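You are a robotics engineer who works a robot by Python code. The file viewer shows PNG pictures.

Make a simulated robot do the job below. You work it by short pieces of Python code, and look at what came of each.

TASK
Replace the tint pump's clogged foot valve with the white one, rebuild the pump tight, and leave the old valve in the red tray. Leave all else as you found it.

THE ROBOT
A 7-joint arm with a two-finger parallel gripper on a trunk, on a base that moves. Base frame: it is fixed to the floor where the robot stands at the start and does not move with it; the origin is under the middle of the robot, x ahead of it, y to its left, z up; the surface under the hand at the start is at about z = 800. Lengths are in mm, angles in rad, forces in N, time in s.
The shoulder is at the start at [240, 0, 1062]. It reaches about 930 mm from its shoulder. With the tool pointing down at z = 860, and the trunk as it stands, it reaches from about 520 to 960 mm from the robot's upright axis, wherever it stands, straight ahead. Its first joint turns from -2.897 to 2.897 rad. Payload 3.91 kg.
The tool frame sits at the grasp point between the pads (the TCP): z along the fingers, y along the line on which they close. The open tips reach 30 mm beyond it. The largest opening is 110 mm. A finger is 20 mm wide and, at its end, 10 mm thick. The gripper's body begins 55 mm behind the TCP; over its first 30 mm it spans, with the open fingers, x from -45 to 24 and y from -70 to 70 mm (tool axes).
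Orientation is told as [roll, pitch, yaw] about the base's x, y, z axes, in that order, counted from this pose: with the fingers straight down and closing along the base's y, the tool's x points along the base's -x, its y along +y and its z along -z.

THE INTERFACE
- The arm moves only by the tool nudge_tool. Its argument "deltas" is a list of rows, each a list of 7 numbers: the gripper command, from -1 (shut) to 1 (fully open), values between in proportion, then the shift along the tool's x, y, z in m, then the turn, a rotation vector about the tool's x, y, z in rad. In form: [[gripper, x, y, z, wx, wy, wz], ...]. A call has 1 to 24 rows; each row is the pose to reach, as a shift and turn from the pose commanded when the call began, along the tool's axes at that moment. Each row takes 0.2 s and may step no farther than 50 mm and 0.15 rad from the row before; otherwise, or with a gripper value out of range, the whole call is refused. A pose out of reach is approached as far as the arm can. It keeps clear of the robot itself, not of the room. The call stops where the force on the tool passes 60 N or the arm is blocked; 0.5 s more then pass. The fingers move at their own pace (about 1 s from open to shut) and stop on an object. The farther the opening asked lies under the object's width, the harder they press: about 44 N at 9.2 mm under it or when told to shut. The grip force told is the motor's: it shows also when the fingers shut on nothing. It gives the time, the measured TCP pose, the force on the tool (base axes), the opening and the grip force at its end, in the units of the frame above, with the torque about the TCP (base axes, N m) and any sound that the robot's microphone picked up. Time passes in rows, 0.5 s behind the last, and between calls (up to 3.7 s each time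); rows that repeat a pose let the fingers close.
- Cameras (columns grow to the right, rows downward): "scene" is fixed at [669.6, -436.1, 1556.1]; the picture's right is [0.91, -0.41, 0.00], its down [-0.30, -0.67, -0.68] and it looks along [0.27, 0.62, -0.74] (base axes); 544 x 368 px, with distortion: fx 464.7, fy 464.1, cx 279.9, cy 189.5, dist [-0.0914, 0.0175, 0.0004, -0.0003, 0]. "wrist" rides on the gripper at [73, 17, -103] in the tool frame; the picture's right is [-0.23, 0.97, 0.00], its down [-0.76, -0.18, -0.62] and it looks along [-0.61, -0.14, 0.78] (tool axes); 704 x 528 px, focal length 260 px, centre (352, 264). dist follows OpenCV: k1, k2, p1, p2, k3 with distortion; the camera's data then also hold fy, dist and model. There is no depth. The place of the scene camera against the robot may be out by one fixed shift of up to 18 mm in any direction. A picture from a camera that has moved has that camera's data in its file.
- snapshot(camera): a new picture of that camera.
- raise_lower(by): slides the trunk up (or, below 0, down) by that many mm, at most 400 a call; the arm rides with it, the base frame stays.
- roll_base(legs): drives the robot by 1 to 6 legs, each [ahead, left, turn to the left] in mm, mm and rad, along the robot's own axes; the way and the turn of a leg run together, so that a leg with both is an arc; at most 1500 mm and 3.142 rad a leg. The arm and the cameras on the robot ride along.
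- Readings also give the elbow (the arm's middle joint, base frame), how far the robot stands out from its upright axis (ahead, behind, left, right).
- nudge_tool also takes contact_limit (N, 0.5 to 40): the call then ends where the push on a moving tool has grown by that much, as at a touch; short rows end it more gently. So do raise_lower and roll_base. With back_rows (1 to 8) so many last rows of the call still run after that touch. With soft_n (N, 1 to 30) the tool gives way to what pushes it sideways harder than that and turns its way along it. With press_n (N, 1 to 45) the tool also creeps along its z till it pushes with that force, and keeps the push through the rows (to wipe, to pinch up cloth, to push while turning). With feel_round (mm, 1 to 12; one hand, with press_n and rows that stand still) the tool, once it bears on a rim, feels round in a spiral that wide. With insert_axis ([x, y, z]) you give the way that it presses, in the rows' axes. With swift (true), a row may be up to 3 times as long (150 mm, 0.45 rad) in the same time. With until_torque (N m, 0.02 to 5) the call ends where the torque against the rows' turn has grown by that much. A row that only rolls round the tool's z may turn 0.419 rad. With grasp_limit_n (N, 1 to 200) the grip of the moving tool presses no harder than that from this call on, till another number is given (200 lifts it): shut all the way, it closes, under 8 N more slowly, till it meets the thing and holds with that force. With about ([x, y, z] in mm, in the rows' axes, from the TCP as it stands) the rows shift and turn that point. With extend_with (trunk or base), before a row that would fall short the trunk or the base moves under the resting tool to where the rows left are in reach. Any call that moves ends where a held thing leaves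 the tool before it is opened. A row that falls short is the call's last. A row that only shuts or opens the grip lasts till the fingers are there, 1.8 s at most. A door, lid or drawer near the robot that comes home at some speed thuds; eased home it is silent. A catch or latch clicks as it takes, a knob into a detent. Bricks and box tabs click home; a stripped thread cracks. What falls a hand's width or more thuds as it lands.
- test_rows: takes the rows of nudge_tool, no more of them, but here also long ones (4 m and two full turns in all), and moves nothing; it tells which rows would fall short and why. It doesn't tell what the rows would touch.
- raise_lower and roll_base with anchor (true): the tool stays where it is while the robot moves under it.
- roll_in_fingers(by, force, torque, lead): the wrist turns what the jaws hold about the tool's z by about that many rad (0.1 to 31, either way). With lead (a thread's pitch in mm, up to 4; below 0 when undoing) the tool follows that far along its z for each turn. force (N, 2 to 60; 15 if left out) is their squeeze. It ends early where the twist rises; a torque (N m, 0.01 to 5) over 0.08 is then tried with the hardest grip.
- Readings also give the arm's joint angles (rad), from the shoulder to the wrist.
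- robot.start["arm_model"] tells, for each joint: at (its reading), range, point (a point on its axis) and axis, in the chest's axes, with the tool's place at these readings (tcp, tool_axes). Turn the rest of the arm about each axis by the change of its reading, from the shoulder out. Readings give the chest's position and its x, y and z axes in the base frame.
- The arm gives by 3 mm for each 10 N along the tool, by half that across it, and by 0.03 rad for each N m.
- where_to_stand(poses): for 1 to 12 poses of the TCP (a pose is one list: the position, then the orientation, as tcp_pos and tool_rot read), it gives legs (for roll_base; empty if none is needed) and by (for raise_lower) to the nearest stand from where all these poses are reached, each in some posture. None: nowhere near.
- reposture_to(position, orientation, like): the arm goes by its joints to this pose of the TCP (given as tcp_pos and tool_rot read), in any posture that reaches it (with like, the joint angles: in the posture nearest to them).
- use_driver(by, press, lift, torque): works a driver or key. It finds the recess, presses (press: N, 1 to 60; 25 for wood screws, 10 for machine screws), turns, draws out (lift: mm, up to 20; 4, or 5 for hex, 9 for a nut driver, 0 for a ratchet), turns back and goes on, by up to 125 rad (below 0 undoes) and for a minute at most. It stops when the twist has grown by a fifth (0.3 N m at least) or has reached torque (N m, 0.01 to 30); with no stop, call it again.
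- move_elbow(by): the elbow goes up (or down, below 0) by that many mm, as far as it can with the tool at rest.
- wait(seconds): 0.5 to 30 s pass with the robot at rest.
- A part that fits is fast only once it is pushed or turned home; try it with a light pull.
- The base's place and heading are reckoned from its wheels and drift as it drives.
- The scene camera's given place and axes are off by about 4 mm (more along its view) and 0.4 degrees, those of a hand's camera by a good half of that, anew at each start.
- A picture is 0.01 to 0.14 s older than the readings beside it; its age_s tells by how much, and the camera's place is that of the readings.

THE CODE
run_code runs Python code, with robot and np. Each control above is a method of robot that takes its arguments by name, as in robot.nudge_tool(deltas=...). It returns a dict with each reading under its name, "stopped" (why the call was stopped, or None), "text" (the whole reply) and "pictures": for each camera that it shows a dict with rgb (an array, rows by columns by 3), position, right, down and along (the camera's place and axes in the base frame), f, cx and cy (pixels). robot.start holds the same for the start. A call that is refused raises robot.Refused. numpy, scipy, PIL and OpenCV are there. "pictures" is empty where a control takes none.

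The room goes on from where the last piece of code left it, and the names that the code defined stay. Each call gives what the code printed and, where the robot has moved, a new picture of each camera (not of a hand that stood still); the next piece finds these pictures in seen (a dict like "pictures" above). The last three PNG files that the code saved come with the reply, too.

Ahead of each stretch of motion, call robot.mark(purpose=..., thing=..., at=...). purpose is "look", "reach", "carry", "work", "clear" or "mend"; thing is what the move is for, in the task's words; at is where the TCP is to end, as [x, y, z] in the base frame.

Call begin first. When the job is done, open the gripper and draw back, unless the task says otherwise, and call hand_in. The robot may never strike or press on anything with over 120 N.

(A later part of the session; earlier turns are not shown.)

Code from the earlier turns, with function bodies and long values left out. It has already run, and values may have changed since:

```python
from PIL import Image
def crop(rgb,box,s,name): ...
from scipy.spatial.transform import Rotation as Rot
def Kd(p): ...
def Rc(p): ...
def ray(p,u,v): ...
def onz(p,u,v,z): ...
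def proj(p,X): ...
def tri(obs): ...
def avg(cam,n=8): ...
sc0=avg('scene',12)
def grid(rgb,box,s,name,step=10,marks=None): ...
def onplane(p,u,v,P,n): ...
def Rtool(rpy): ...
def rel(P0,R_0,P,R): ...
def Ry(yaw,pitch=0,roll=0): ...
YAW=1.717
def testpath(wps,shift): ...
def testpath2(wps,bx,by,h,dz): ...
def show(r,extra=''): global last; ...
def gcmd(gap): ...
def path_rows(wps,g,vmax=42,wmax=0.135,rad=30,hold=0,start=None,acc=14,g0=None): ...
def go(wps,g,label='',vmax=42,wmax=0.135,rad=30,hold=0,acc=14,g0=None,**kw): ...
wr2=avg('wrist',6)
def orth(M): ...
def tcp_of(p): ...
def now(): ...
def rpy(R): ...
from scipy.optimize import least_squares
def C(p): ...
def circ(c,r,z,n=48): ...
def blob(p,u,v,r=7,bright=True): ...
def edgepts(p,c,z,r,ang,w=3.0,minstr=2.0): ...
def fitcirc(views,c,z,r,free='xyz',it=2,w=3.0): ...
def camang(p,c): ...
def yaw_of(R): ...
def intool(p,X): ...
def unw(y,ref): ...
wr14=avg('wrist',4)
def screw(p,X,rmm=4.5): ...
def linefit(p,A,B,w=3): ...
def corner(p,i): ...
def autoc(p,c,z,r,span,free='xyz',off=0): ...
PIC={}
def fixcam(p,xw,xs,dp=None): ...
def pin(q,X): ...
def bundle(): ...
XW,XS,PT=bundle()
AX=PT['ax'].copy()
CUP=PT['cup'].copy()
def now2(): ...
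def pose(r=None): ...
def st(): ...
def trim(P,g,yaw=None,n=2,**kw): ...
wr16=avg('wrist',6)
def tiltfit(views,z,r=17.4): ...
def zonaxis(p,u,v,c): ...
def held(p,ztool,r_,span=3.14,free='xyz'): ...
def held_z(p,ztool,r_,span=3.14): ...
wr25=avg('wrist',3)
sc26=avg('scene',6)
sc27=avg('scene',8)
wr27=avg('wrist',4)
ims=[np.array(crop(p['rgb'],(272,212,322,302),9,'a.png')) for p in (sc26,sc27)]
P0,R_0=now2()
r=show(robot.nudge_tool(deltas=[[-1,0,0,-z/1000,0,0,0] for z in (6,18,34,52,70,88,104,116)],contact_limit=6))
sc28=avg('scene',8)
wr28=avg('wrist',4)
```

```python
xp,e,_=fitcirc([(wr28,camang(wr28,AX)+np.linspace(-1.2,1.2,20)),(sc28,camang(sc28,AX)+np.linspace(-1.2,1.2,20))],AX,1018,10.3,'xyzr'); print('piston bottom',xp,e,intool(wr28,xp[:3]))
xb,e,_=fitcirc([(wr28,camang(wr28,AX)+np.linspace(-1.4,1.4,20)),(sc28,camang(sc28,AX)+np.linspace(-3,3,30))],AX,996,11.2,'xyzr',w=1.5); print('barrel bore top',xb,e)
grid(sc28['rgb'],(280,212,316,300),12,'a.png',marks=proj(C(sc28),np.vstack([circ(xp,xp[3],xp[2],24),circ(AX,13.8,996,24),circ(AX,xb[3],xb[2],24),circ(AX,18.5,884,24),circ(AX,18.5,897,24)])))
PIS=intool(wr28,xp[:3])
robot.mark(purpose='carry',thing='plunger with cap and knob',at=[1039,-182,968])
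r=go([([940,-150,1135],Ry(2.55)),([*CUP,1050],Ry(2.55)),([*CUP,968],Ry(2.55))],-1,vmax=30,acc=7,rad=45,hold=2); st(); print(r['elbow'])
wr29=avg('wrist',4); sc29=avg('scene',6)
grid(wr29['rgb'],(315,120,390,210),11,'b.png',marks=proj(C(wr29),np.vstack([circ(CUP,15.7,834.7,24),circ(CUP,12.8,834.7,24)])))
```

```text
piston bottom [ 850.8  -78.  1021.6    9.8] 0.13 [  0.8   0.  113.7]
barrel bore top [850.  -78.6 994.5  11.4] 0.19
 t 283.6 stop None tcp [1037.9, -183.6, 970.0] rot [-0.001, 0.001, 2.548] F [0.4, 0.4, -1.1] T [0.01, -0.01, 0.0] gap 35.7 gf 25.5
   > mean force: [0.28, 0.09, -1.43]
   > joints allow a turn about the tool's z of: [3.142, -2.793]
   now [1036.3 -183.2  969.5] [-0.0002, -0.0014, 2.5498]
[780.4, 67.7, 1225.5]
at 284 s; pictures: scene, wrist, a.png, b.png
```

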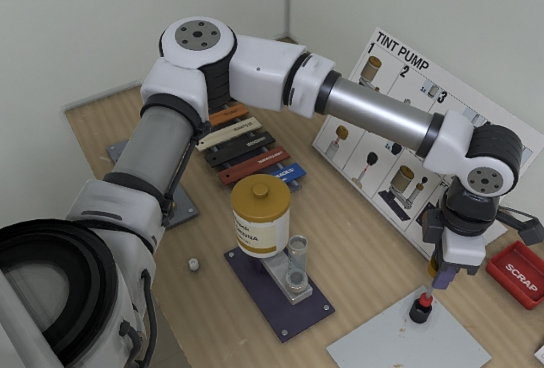

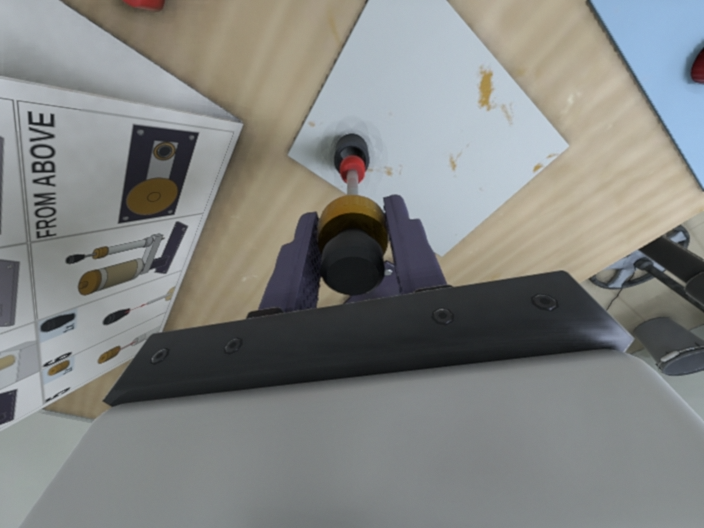

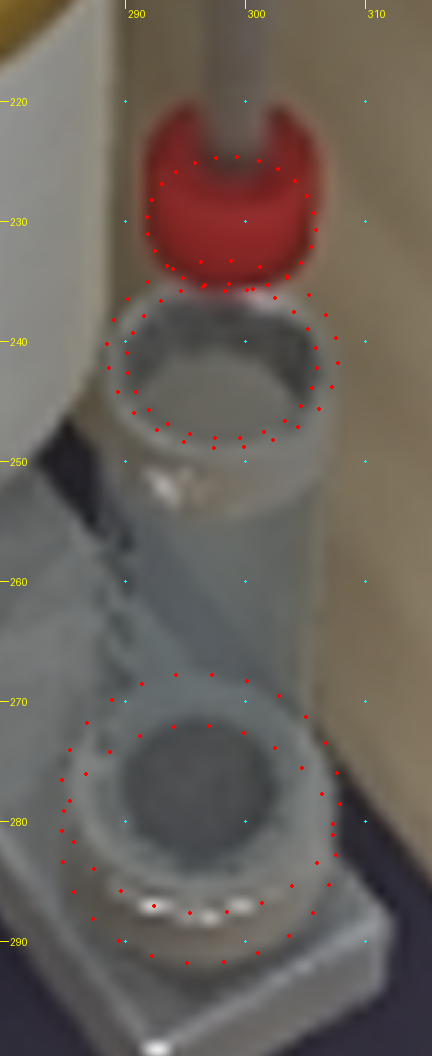

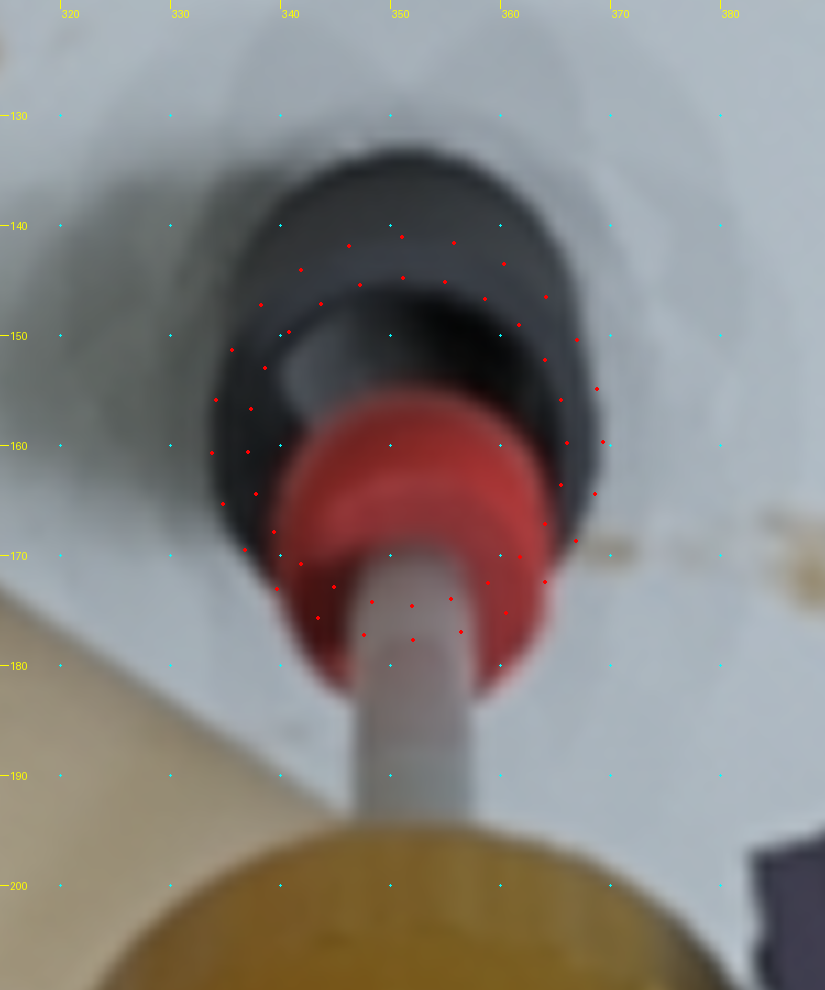

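```python
P,R=tcp_of(wr29)
xp,e,_=fitcirc([(wr29,camang(wr29,CUP)+np.linspace(-1.2,1.2,20))],CUP,P[2]-113.7,9.9,'xy'); print(xp,e,intool(wr29,xp[:3]))
xc,e,_=fitcirc([(wr29,camang(wr29,CUP)+np.r_[np.linspace(-2.0,-1.4,8),np.linspace(1.4,2.0,8)])],CUP,834.7,15.7,'xy',w=1.5); print(xc,e)
xc2,e,_=fitcirc([(wr29,camang(wr29,CUP)+np.linspace(-1.2,1.2,20))],CUP,803,15.7,'xy',w=2); print(xc2,e)
dxy=(xc[:2]+xc2[:2])/2-xp[:2]; print(dxy)
P0,R_0=now2()
robot.mark(purpose='carry',thing='plunger with cap and knob',at=[1039,-182,890])
rows=[[-1]+rel(P0,R_0,P0+[dxy[0]*k,dxy[1]*k,-z],R_0) for k,z in((0.7,5),(1,12),(1,18),(1,24),(1,32),(1,42),(1,50),(1,55))]
r=show(robot.nudge_tool(deltas=rows,contact_limit=4)); st()
wr30=avg('wrist',3); sc30=avg('scene',6); grid(wr30['rgb'],(300,140,410,310),6,'b.png'); crop(sc30['rgb'],(395,250,475,335),9,'a.png')
```

```text
[1037.6 -183.1  855.3    9.9] 0.08 [  1.5   0.1 113.7]
[1037.5 -181.9  834.7   15.7] 0.07
[1037.4 -181.6  803.    15.7] 0.06
[-0.2  1.3]
 t 286.2 stop None tcp [1038.1, -181.6, 913.9] rot [0.001, 0.001, 2.548] F [0.1, 0.1, -0.7] T [-0.02, -0.01, 0.01] gap 35.7 gf 25.3
   > joints allow a turn about the tool's z of: [3.142, -2.793]
   now [1036.  -182.1  913.8] [0.001, -0.0008, 2.5498]
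at 286 s; pictures: scene, wrist, b.png, a.png
```

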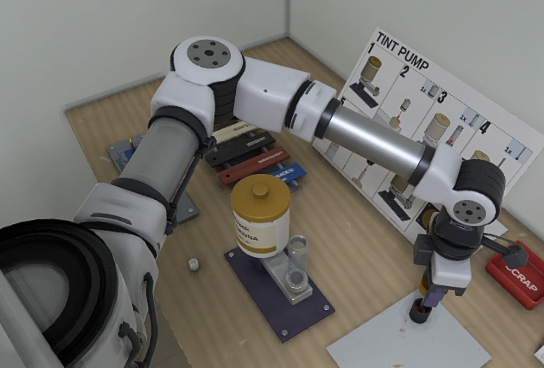

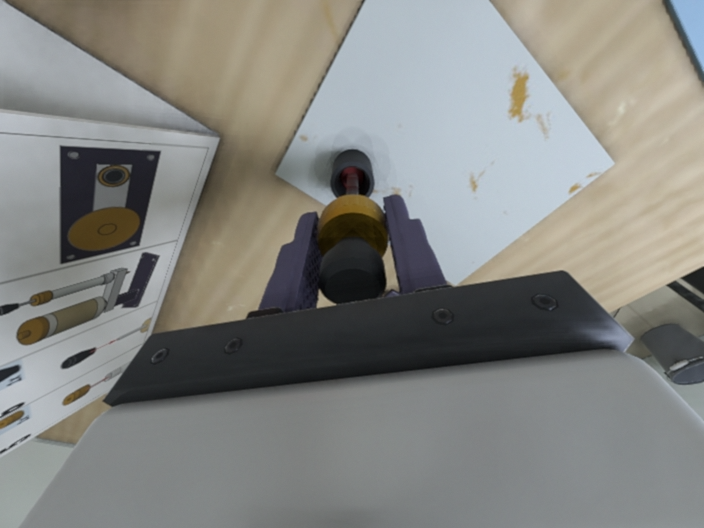

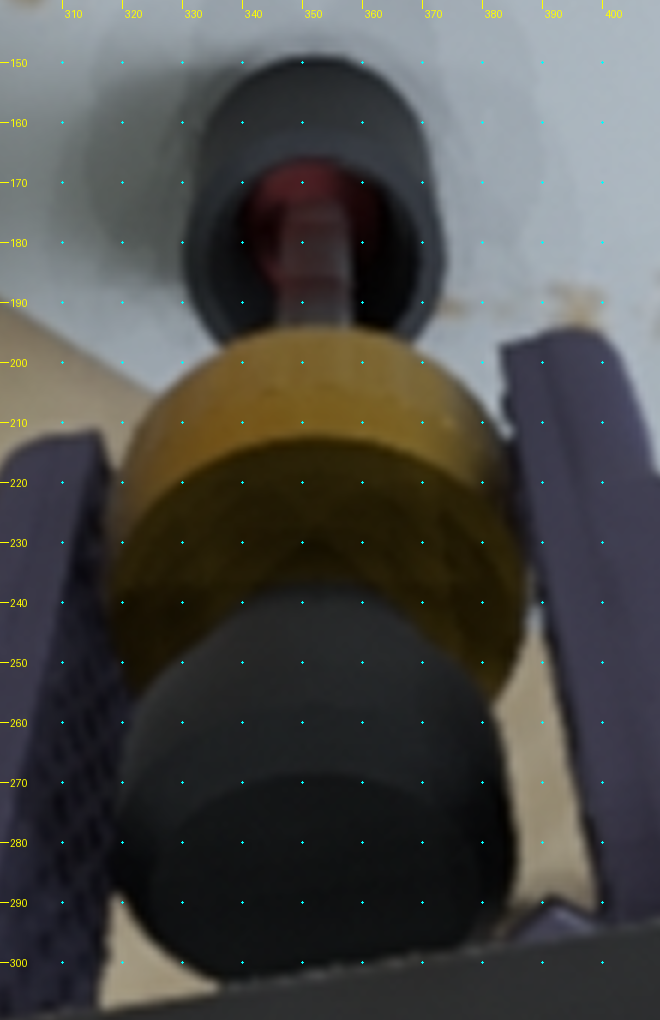

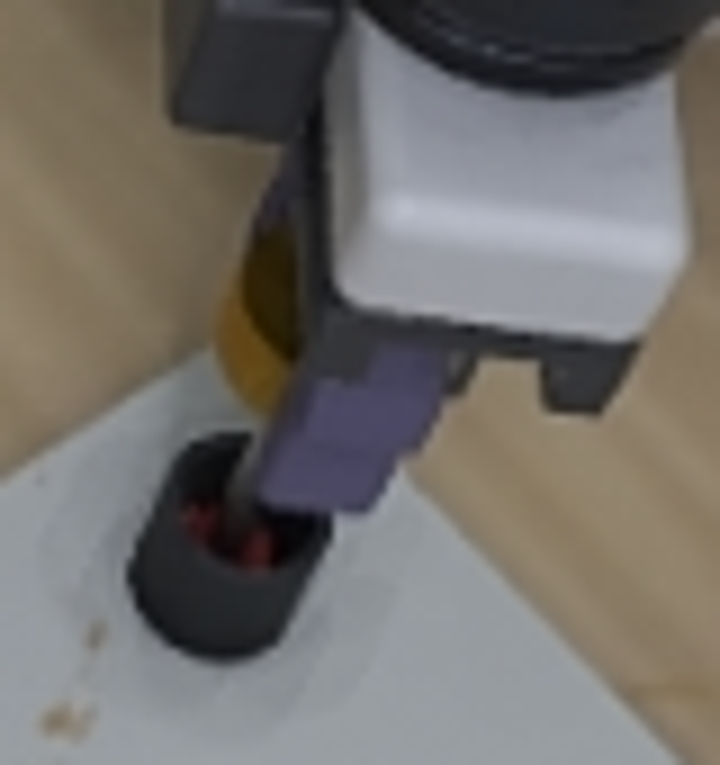

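```python
x,e,_=fitcirc([(wr30,camang(wr30,CUP)+np.linspace(-1.4,1.4,30))],CUP,910,17.4,'xyz'); print(x,e,intool(wr30,x[:3]))
xc,e,_=fitcirc([(wr30,camang(wr30,CUP)+np.r_[np.linspace(-2.0,-1.4,8),np.linspace(1.4,2.0,8)])],CUP,834.7,15.7,'xy',w=1.5);xc2,e,_=fitcirc([(wr30,camang(wr30,CUP)+np.linspace(-1.2,1.2,20))],CUP,803,15.7,'xy',w=2); print(xc,xc2)
P,R=tcp_of(wr30); x,e,_=fitcirc([(wr30,camang(wr30,CUP)+np.linspace(-1.4,1.4,30))],CUP,P[2]-3.5,17.4,'xy'); dxy=(xc[:2]+xc2[:2])/2-x[:2]; print(dxy)
dxy=np.clip(dxy,-1.5,1.5)
P0,R_0=now2()
rows=[[-1]+rel(P0,R_0,P0+[dxy[0]*k,dxy[1]*k,-z],R_0) for k,z in((0.3,4),(0.6,9),(1,14),(1,19),(1,23),(1,26))]
r=show(robot.nudge_tool(deltas=rows,contact_limit=3)); st()
robot.mark(purpose='clear',thing='plunger with cap and knob',at=[1039,-182,985])
P0,R_0=now2()
rows=[[gcmd(46),0,0,0,0,0,0]]+path_rows([([*P0[:2],985],R_0)],gcmd(46),vmax=30,acc=10,start=(P0,R_0))
r=show(robot.nudge_tool(deltas=rows)); st()
wr31=avg('wrist',4); sc31=avg('scene',6); grid(wr31['rgb'],(300,110,410,250),7,'b.png'); crop(sc31['rgb'],(395,240,475,335),9,'a.png')
```

```text
[1036.3 -182.1  910.1   17.4] 0.08 [0.1 0.  3.6]
[1037.  -182.5  834.7   15.7] [1036.9 -182.3  803.    15.7]
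[ 0.7 -0.3]
 t 287.8 stop None tcp [1039.7, -180.9, 888.1] rot [-0.001, 0.001, 2.548] F [0.4, -0.3, -1.0] T [0.04, 0.0, -0.05] gap 35.7 gf 25.3
   > joints allow a turn about the tool's z of: [3.142, -2.618]
   now [1037.  -181.7  888.1] [0.0001, -0.0003, 2.5487]
 t 290.0 stop None tcp [1038.5, -181.8, 985.9] rot [-0.001, 0.001, 2.548] F [0.7, -0.4, -0.3] T [0.0, 0.01, -0.02] gap 45.6 gf 0.0
   > joints allow a turn about the tool's z of: [3.142, -2.793]
   now [1036.8 -181.8  984.8] [-0.0005, -0.0001, 2.5494]
at 290 s; pictures: scene, wrist, b.png, a.png
```

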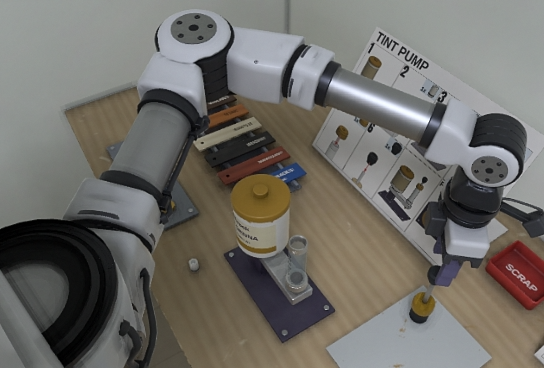

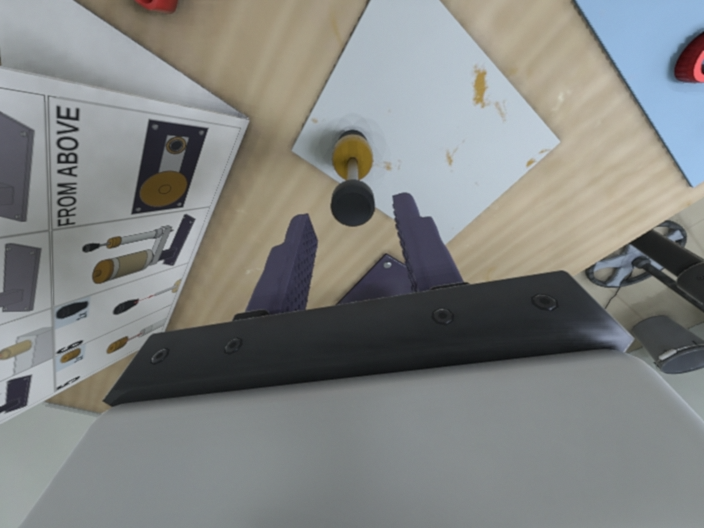

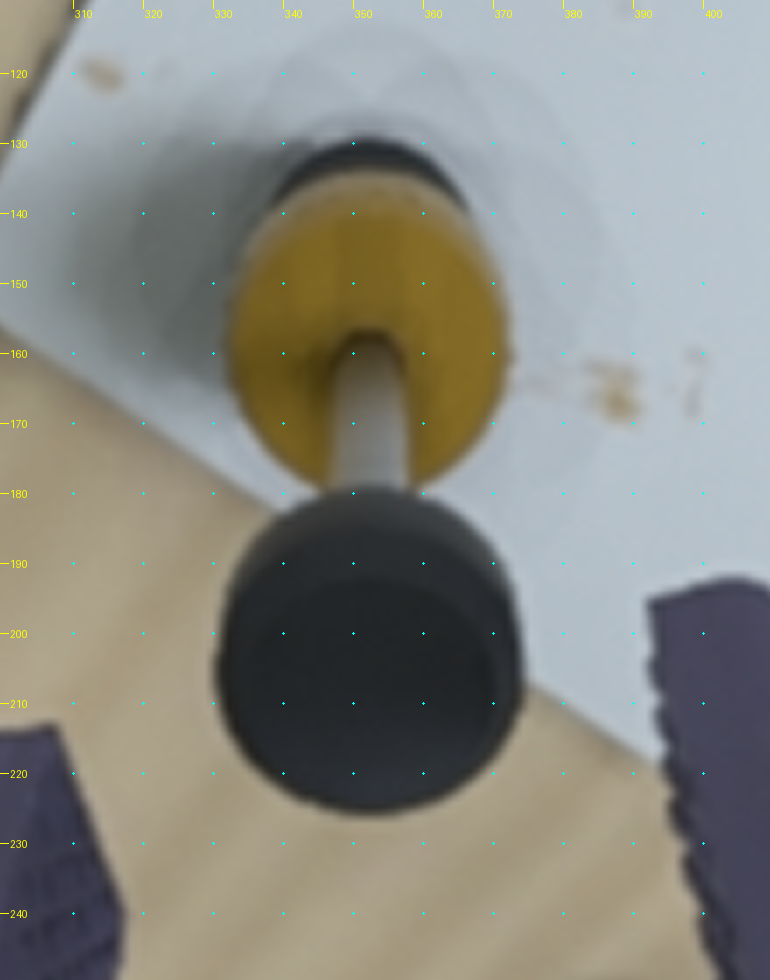

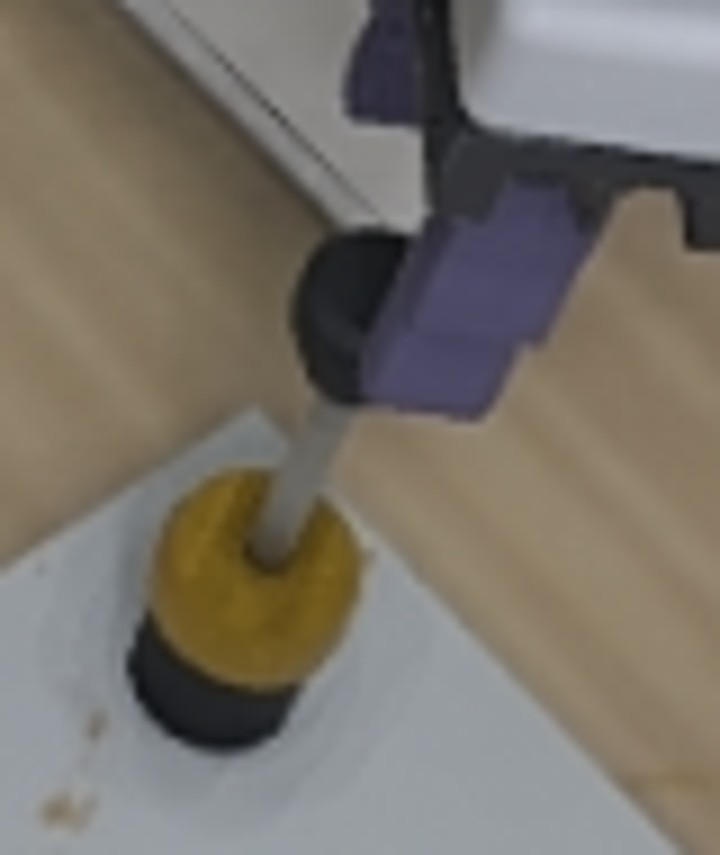

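```python
robot.mark(purpose='reach',thing='pump barrel',at=[853,-77,992])
r=go([([1000,-160,1055],Ry(2.35)),([*AX,1060],Ry(YAW)),([*AX,1034],Ry(YAW))],gcmd(40),rad=30,hold=1); st()
wr32=avg('wrist',4); sc32=avg('scene',6)
xb,e,_=fitcirc([(wr32,camang(wr32,AX)+np.linspace(-3.1,3.1,40))],AX,995,11.4,'xyr',w=2.5); print(xb,e,intool(wr32,xb[:3]))
grid(wr32['rgb'],(305,130,405,250),9,'b.png',marks=proj(C(wr32),np.vstack([circ(xb,xb[3],xb[2],24),circ(xb,13.8,xb[2],24)])))
```

```text
t 292.6 stop None tcp [852.0, -76.6, 1033.4] rot [0.0, -0.001, 1.712] F [0.7, -0.6, 1.5] T [0.0, 0.03, -0.01] gap 39.9 gf 0.0
   > joints allow a turn about the tool's z of: [2.269, -2.618]
   now [ 850.7  -77.1 1033.2] [0.0007, -0.0011, 1.7126]
[851.3 -79.1 995.   11.5] 0.27 [ 2.2  0.5 38. ]
at 293 s; pictures: scene, wrist, b.png
```

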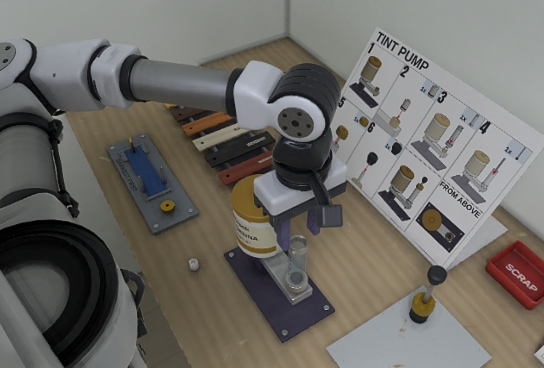

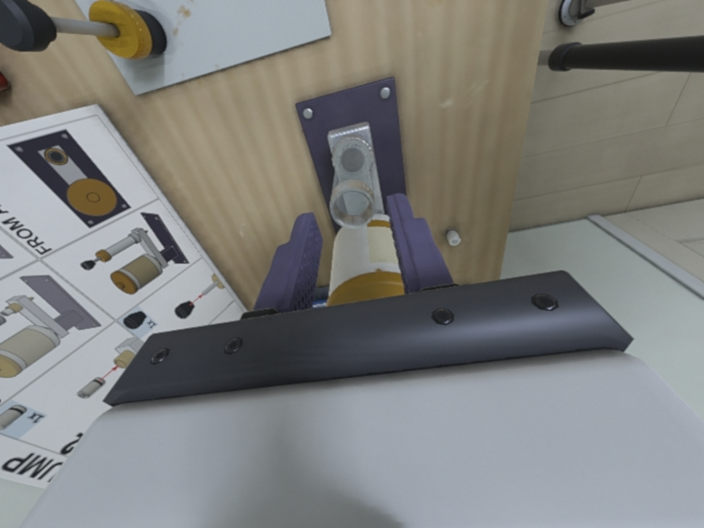

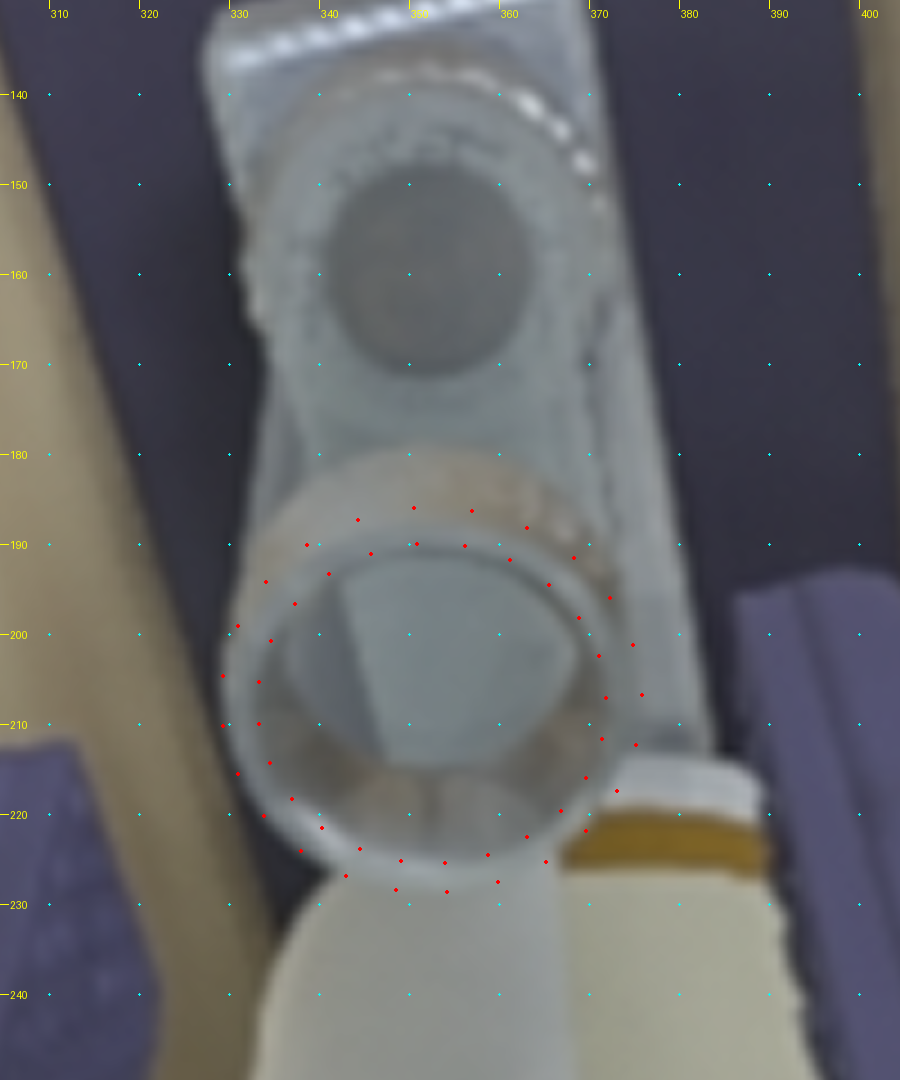

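```python
P0,R_0=now2()
rows=path_rows([([850.7,-78.1,992],Ry(YAW))],gcmd(35),vmax=18,acc=9,start=(P0,R_0),hold=1,g0=gcmd(40)); rows.append([-1]+rows[-1][1:])
r=show(robot.nudge_tool(deltas=rows,grasp_limit_n=30)); Pbar,Rbar=st()
robot.mark(purpose='work',thing='pump barrel',at=[853,-77,996])
r=show(robot.nudge_tool(deltas=[[-1,0,0,-0.001,0,0,0]]+[[-1,0,0,-0.0025,0,0,0]]*5)); st()
wr33=avg('wrist',4)
```

```text
t 294.5 stop None tcp [852.9, -78.0, 992.2] rot [0.002, 0.004, 1.72] F [-2.1, -1.8, 1.0] T [-0.06, 0.11, -0.06] gap 27.6 gf 26.7
   > mean force: [-1.23, -0.29, 0.07]
   > joints allow a turn about the tool's z of: [2.269, -3.665]
   now [851.1 -78.2 992. ] [0.0015, 0.0039, 1.7204]
 t 295.8 stop None tcp [853.3, -78.5, 996.1] rot [0.002, 0.004, 1.72] F [-0.3, -0.6, -0.6] T [0.01, 0.03, 0.02] gap 27.6 gf 26.4
   > mean force: [-0.77, 0.35, -0.39]
   > joints allow a turn about the tool's z of: [2.269, -3.665]
   now [851.  -78.4 995.5] [0.0015, 0.0035, 1.7205]
at 296 s; pictures: scene, wrist
```

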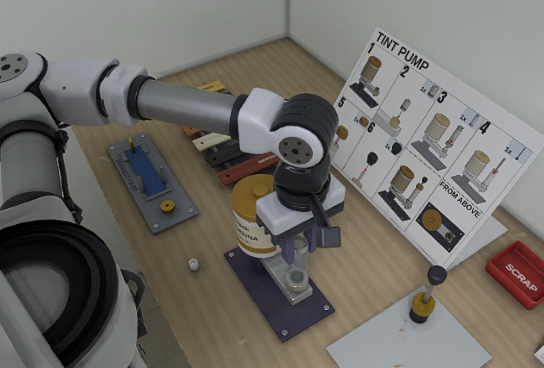

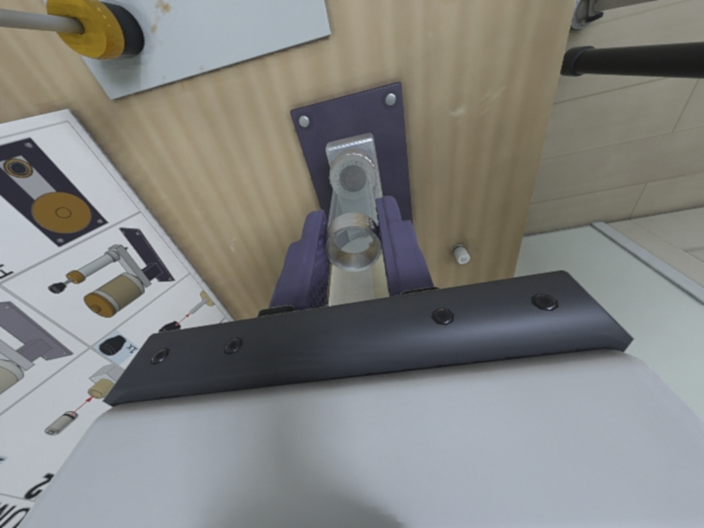

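```python
BAR=np.array([940.,-205.])
robot.mark(purpose='carry',thing='pump barrel',at=[942,-205,911])
r=show(robot.nudge_tool(deltas=[[-1,0,0,-z/1000,0,0,0] for z in (4,9,14,19,24,29,34,40)],contact_limit=4)); st()
wr34=avg('wrist',4); sc34=avg('scene',8)
grid(sc34['rgb'],(275,225,320,305),12,'a.png'); grid(wr34['rgb'],(305,120,405,280),7,'b.png')
```

```text
t 297.9 stop None tcp [852.4, -77.4, 1035.1] rot [0.0, 0.004, 1.72] F [0.7, 0.2, -0.6] T [0.01, 0.0, -0.01] gap 27.6 gf 27.3
   > joints allow a turn about the tool's z of: [2.269, -2.618]
   now [ 851.2  -77.9 1035.1] [-0.0001, 0.0033, 1.7196]
at 298 s; pictures: scene, wrist, a.png, b.png
```

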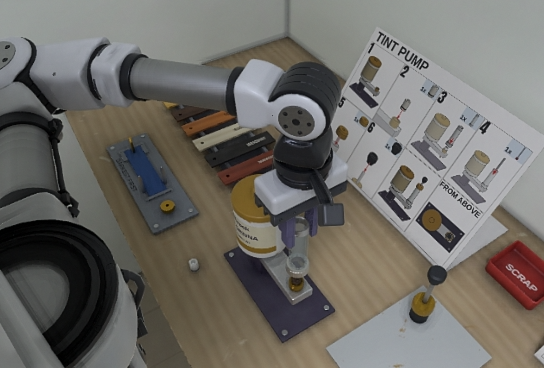

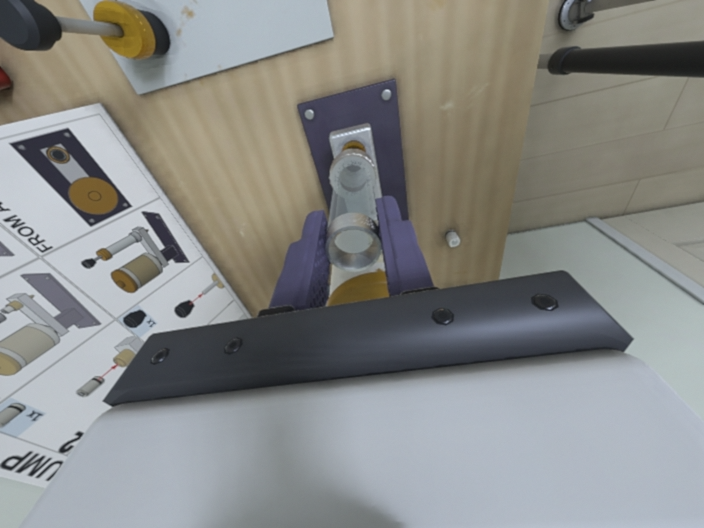

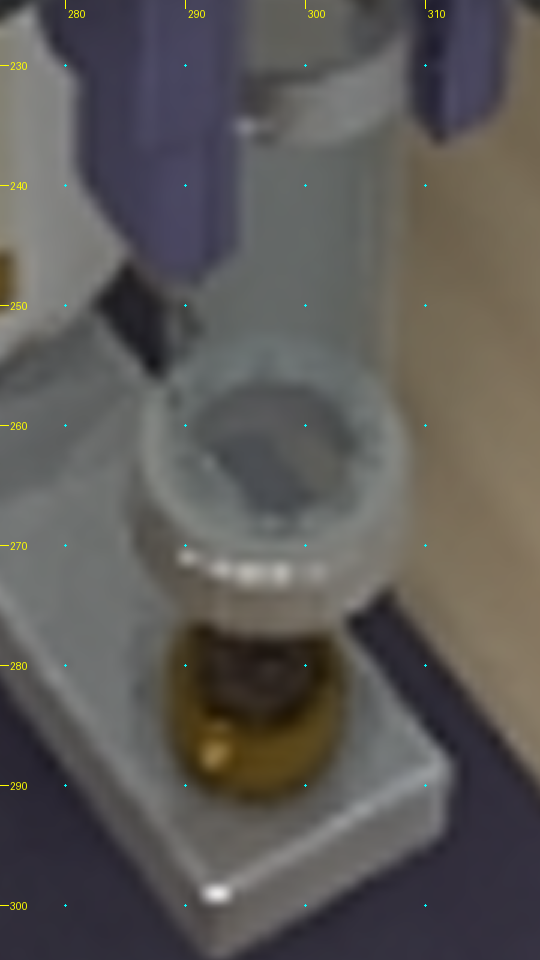

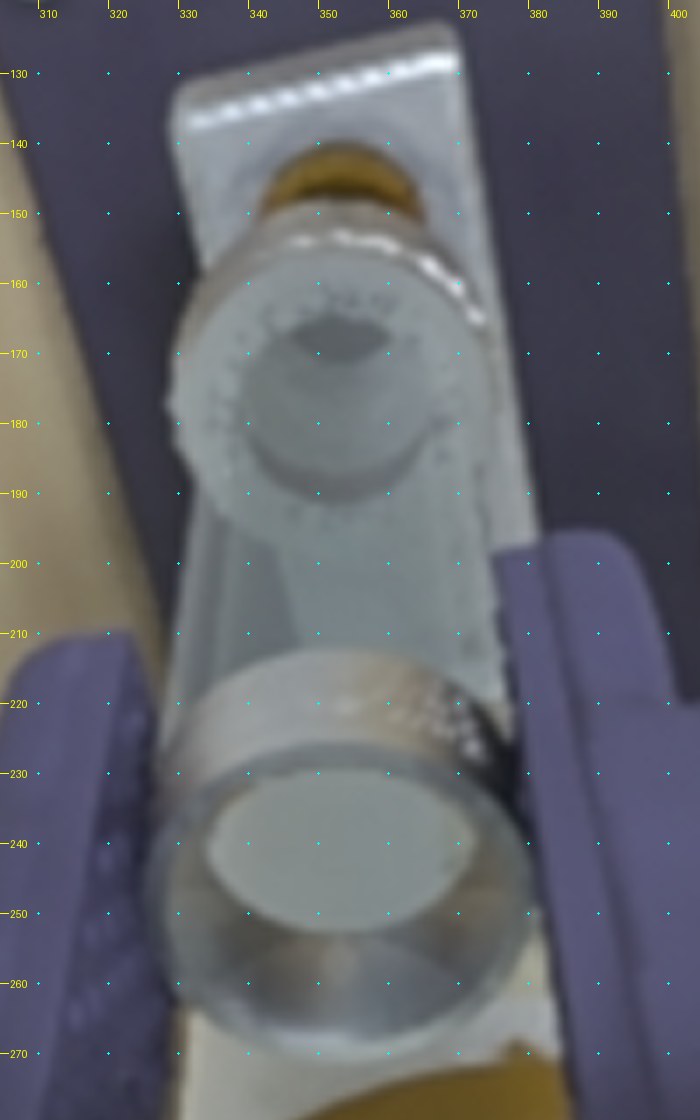

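```python
r=go([([900,-150,1040],Ry(YAW)),([*BAR,1000],Ry(YAW)),([*BAR,921],Ry(YAW))],-1,vmax=35,acc=11,rad=30); st(); print(r['elbow'])
r=show(robot.nudge_tool(deltas=[[-1,0,0,z/1000,0,0,0] for z in (3,5.5,7.5,9,10.5,12,13.5,15,16.5)],contact_limit=2.5)); Pbm,Rbm=st()
wr35=avg('wrist',3); sc35=avg('scene',10)
grid(sc35['rgb'],(275,255,320,305),14,'a.png')
```

```text
t 300.2 stop None tcp [942.0, -206.0, 919.7] rot [0.0, 0.004, 1.72] F [0.5, -0.7, -0.7] T [-0.01, 0.01, -0.02] gap 27.6 gf 26.8
   > joints allow a turn about the tool's z of: [2.618, -3.316]
   now [ 940.2 -205.8  920. ] [-0.0002, 0.0029, 1.7208]
[745.8, 94.3, 1181.7]
 t 301.7 stop stopped in row 5: the force on the tool changed by as much as was asked; the commanded pose now lies on the row's line, as far along as the tool got tcp [942.9, -206.5, 914.6] rot [0.0, 0.004, 1.72] F [0.2, -0.4, 0.0] T [0.04, 0.03, -0.04] gap 27.6 gf 26.9
   > joints allow a turn about the tool's z of: [2.618, -3.316]
   > stopped in row 5: the force on the tool changed by as much as was asked; the commanded pose now lies on the row's line, as far along as the tool got
   now [ 941.2 -206.2  914.3] [-0.0003, 0.0027, 1.72]
at 302 s; pictures: scene, wrist, a.png
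```

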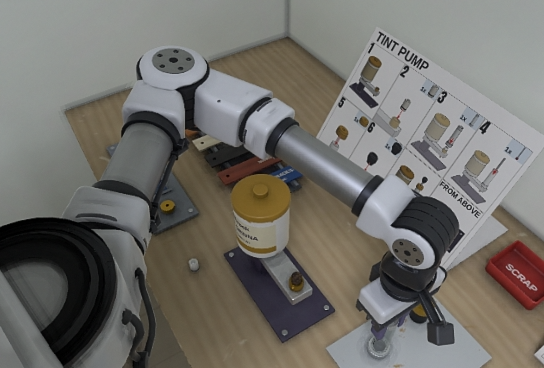

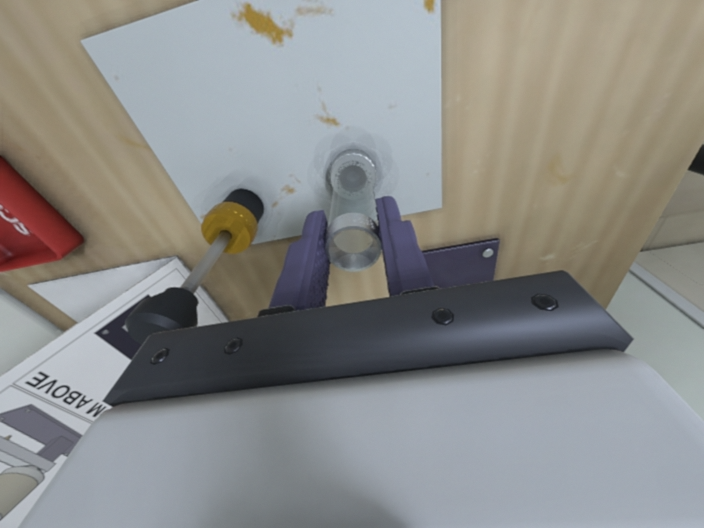

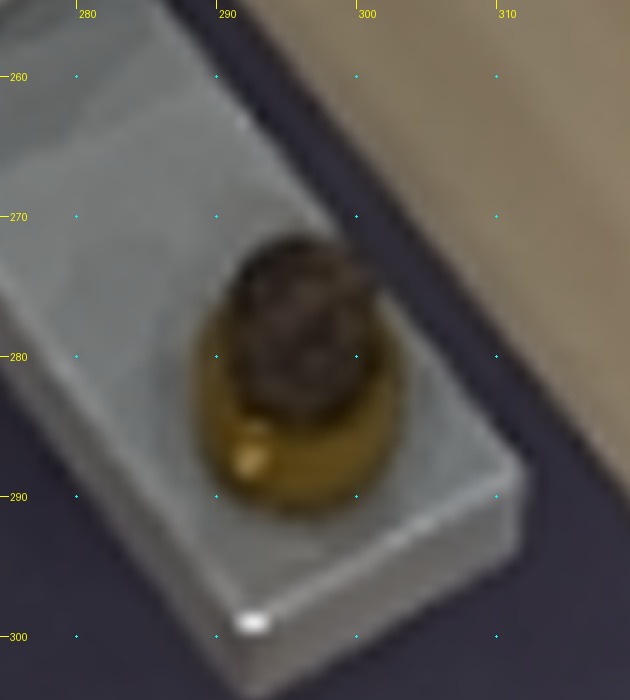

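```python
xl,e,_=fitcirc([(wr2,np.linspace(0,6.28,50)),(wr16,np.linspace(0,6.28,50))],[835,25.6],998,47,'xyzr',w=4,it=3); print('lid',xl,e,np.linalg.norm(xl[:2]-AX)-xl[3])
robot.mark(purpose='clear',thing='pump barrel',at=[942,-206,975])
P0,R_0=now2()
rows=[[gcmd(40),0,0,0,0,0,0]]+path_rows([([*P0[:2],985],Ry(YAW)),([860,-130,990],Ry(YAW)),([851,-82,975],Ry(YAW)),([*AX,955],Ry(YAW))],gcmd(32),vmax=32,acc=9,rad=18,start=(P0,R_0),g0=gcmd(42),hold=1)
print(len(rows),robot.test_rows(deltas=rows)['text'])
robot.mark(purpose='reach',thing='clogged foot valve',at=[852,-77,955])
r=show(robot.nudge_tool(deltas=rows)); st(); print(r['elbow'])
wr36=avg('wrist',6); sc36=avg('scene',6)
grid(wr36['rgb'],(315,150,390,235),12,'b.png')
```

```text
lid [835.7  25.8 996.   46.5] 0.28 58.221209677167025
13 every row is in reach
 t 305.3 stop None tcp [852.3, -76.9, 956.8] rot [-0.002, 0.002, 1.708] F [0.0, -0.4, -0.1] T [-0.03, 0.04, 0.0] gap 32.6 gf 0.0
   > joints allow a turn about the tool's z of: [2.269, -3.665]
   now [849.6 -77.  956.7] [-0.0019, 0.0007, 1.7084]
[566.3, 137.9, 1197.4]
at 305 s; pictures: scene, wrist, b.png
```

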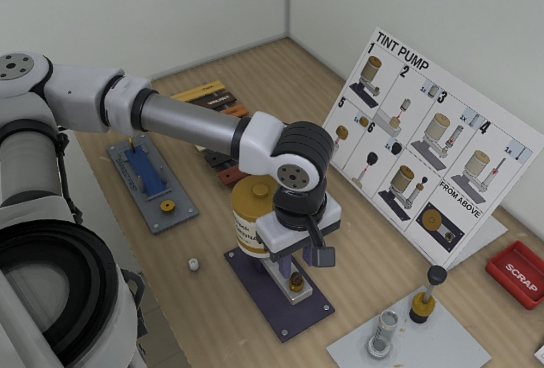

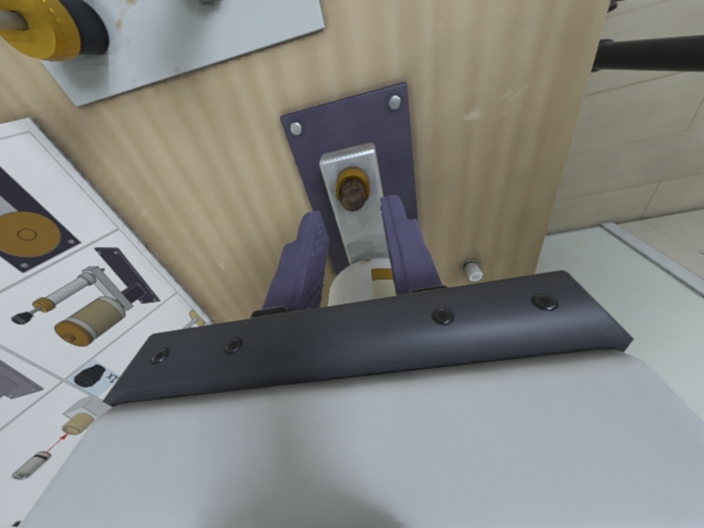

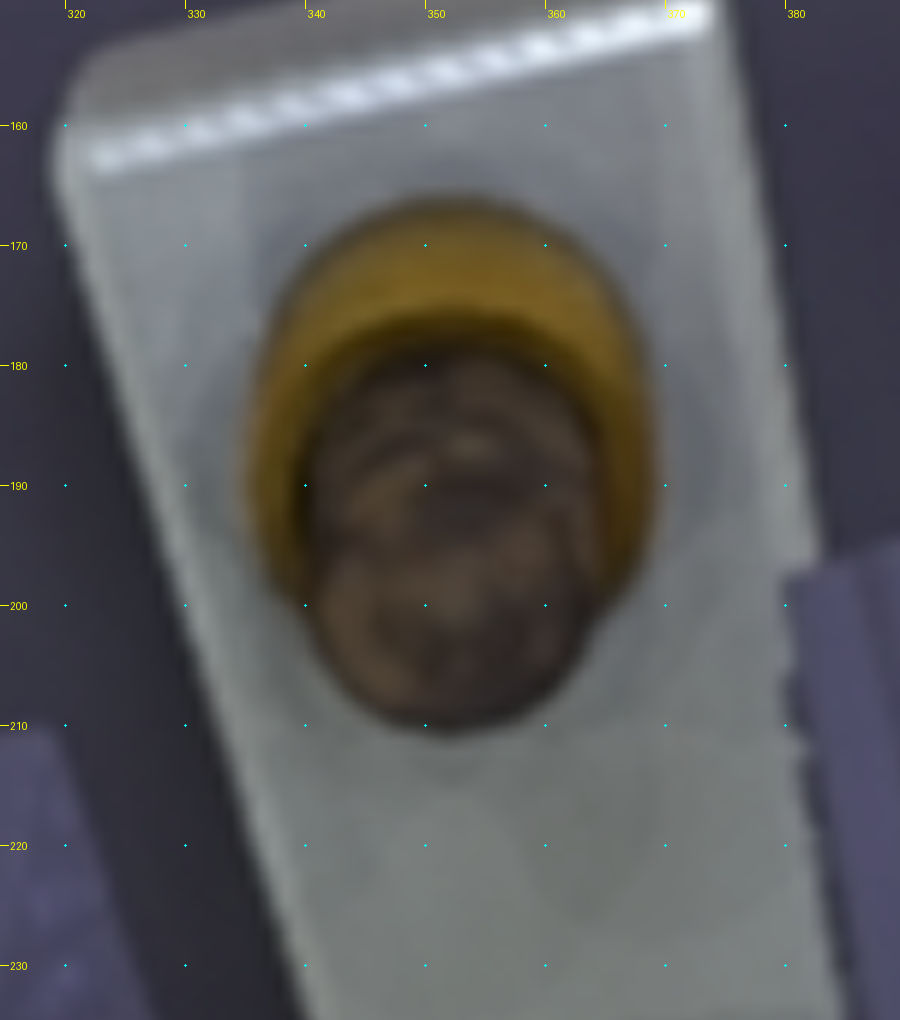

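```python
def loc(p,names=('psB','psC')):
    PIC.pop(id(p),None); D=[screw(p,PT[n]) for n in names]
    def res(d):
        q=fixcam(p,XW,XS,d); return np.r_[np.concatenate([(pin(q,PT[n])[0]-uv)/0.25 for n,uv in zip(names,D)]),d[:3]/0.55,d[3:]/0.0012]
    s=least_squares(res,np.zeros(6),x_scale=[1,1,1,.002,.002,.002]); PIC[id(p)]=s.x; KEEP.append(p); return s.x[:3].round(2),abs(s.fun[:4]).max().round(1)
KEEP=[]
def tcp_fix(p):
    P,R=tcp_of(p); d=PIC.get(id(p),np.zeros(6)); return P+d[:3],Rot.from_rotvec(d[3:]).as_matrix()@R
def intool(p,X):
    P,R=tcp_fix(p); return R.T@(np.array(X)-P)
print(loc(wr36),tcp_fix(wr36)[0])
a0=camang(wr36,AX)
print('boss base',fitcirc([(wr36,a0+np.linspace(-1.3,1.3,30))],AX,876,11.7,'zr')[:2],fitcirc([(wr36,a0+np.linspace(-1.3,1.3,30))],AX,876,11.7,'xyr')[:2])
print('boss top',fitcirc([(wr36,a0+np.r_[np.linspace(-0.9,0.9,20),np.linspace(1.7,2.1,6),np.linspace(-2.1,-1.7,6)])],AX,890,11.5,'zr',w=1.8)[:2])
print('valve top',fitcirc([(wr36,a0+np.pi+np.linspace(-1.3,1.3,30))],AX,903,7.8,'zr')[:2])
m=np.vstack([circ(AX,11.7,876,24),circ(AX,11.5,889,24),circ(AX,8,889,24),circ(AX,8,902,24)])
grid(wr36['rgb'],(325,160,380,220),14,'b.png',marks=proj(C(wr36),m)); grid(sc35['rgb'],(282,266,312,296),25,'a.png',marks=proj(C(sc35),m))
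V=PT['valve']; m=np.vstack([circ(V,8,800,16),circ(V,8,822,16)])
ims=[]
for p in (wr36,wr33,wr25,wr14,sc0):
    u,v=proj(C(p),[V[0],V[1],812])[0]; grid(p['rgb'],(int(u)-17,int(v)-17,int(u)+17,int(v)+17),9,'c.png',marks=proj(C(p),m),step=100); ims.append(np.array(Image.open('c.png')))
Image.fromarray(np.hstack(ims)).save('c.png')
```

```text
(array([ 1. , -0.4, -0.4]), np.float64(1.2)) [850.1 -76.9 956.1]
boss base (array([850.5, -77.9, 874.1,  12. ]), 0.13) (array([850.3, -78.6, 876. ,  11.9]), 0.04)
boss top (array([850.5, -77.9, 891. ,  11.3]), 0.21)
valve top (array([850.5, -77.9, 903.1,   7.9]), 0.06)
at 305 s; pictures: b.png, a.png, c.png
```

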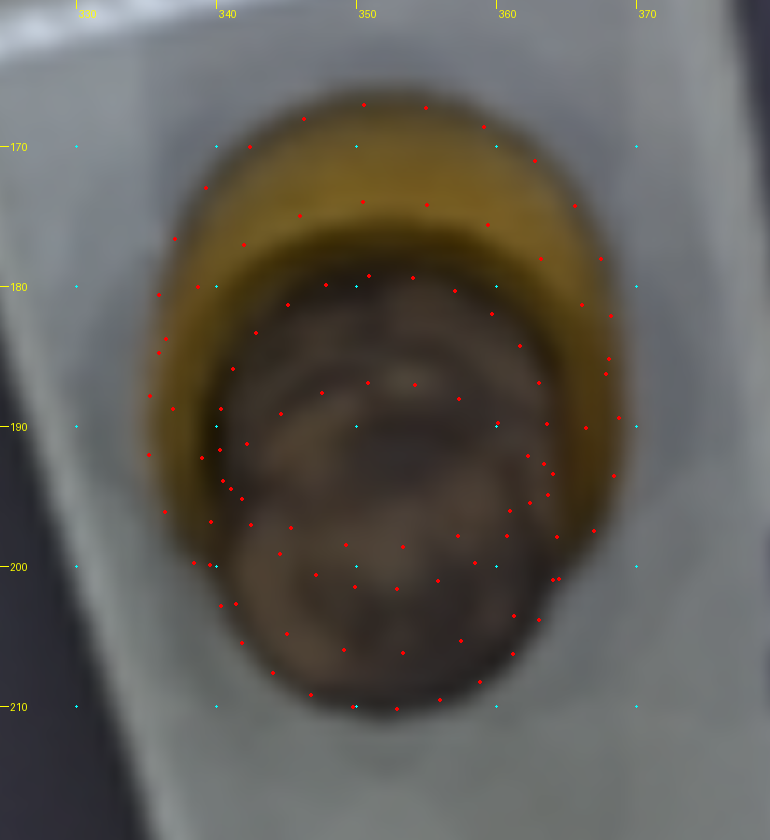

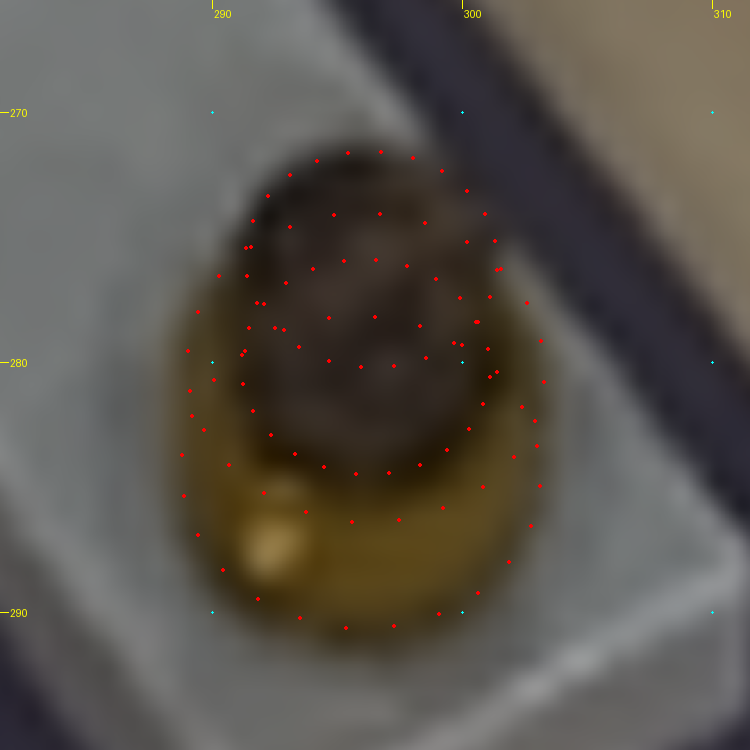

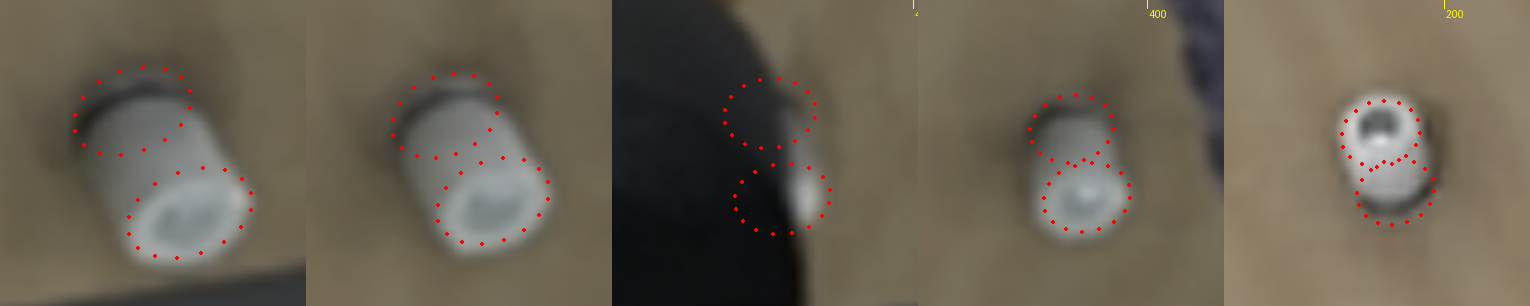

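```python
P0,R_0=tcp_fix(wr36)
rows=path_rows([([850.6,-78.1,921.3],Ry(YAW))],gcmd(26),vmax=14,acc=7,start=(P0,R_0),hold=1,g0=gcmd(32))
r=show(robot.nudge_tool(deltas=rows,contact_limit=6)); st()
wr37=avg('wrist',4); print(loc(wr37),tcp_fix(wr37)[0]); x,e,_=fitcirc([(wr37,camang(wr37,AX)+np.pi+np.linspace(-1.0,1.0,30))],AX,903,7.9,'xy'); print(x,e,intool(wr37,x[:3]),intool(wr37,[*AX,903]))
grid(wr37['rgb'],(305,170,405,260),10,'b.png')
```

```text
t 307.1 stop None tcp [852.7, -78.7, 920.3] rot [0.005, -0.003, 1.718] F [0.4, 0.2, 0.5] T [-0.01, 0.02, 0.01] gap 25.5 gf 0.0
   > joints allow a turn about the tool's z of: [2.269, -3.665]
   now [850.7 -79.2 920.2] [0.0046, -0.0039, 1.718]
(array([-0.3,  1. ,  0.3]), np.float64(0.5)) [850.6 -78.2 920.3]
[850.6 -78.5 903.    7.9] 0.06 [ 0.4 -0.  17.3] [-0.3 -0.  17.3]
at 307 s; pictures: scene, wrist, b.png
```

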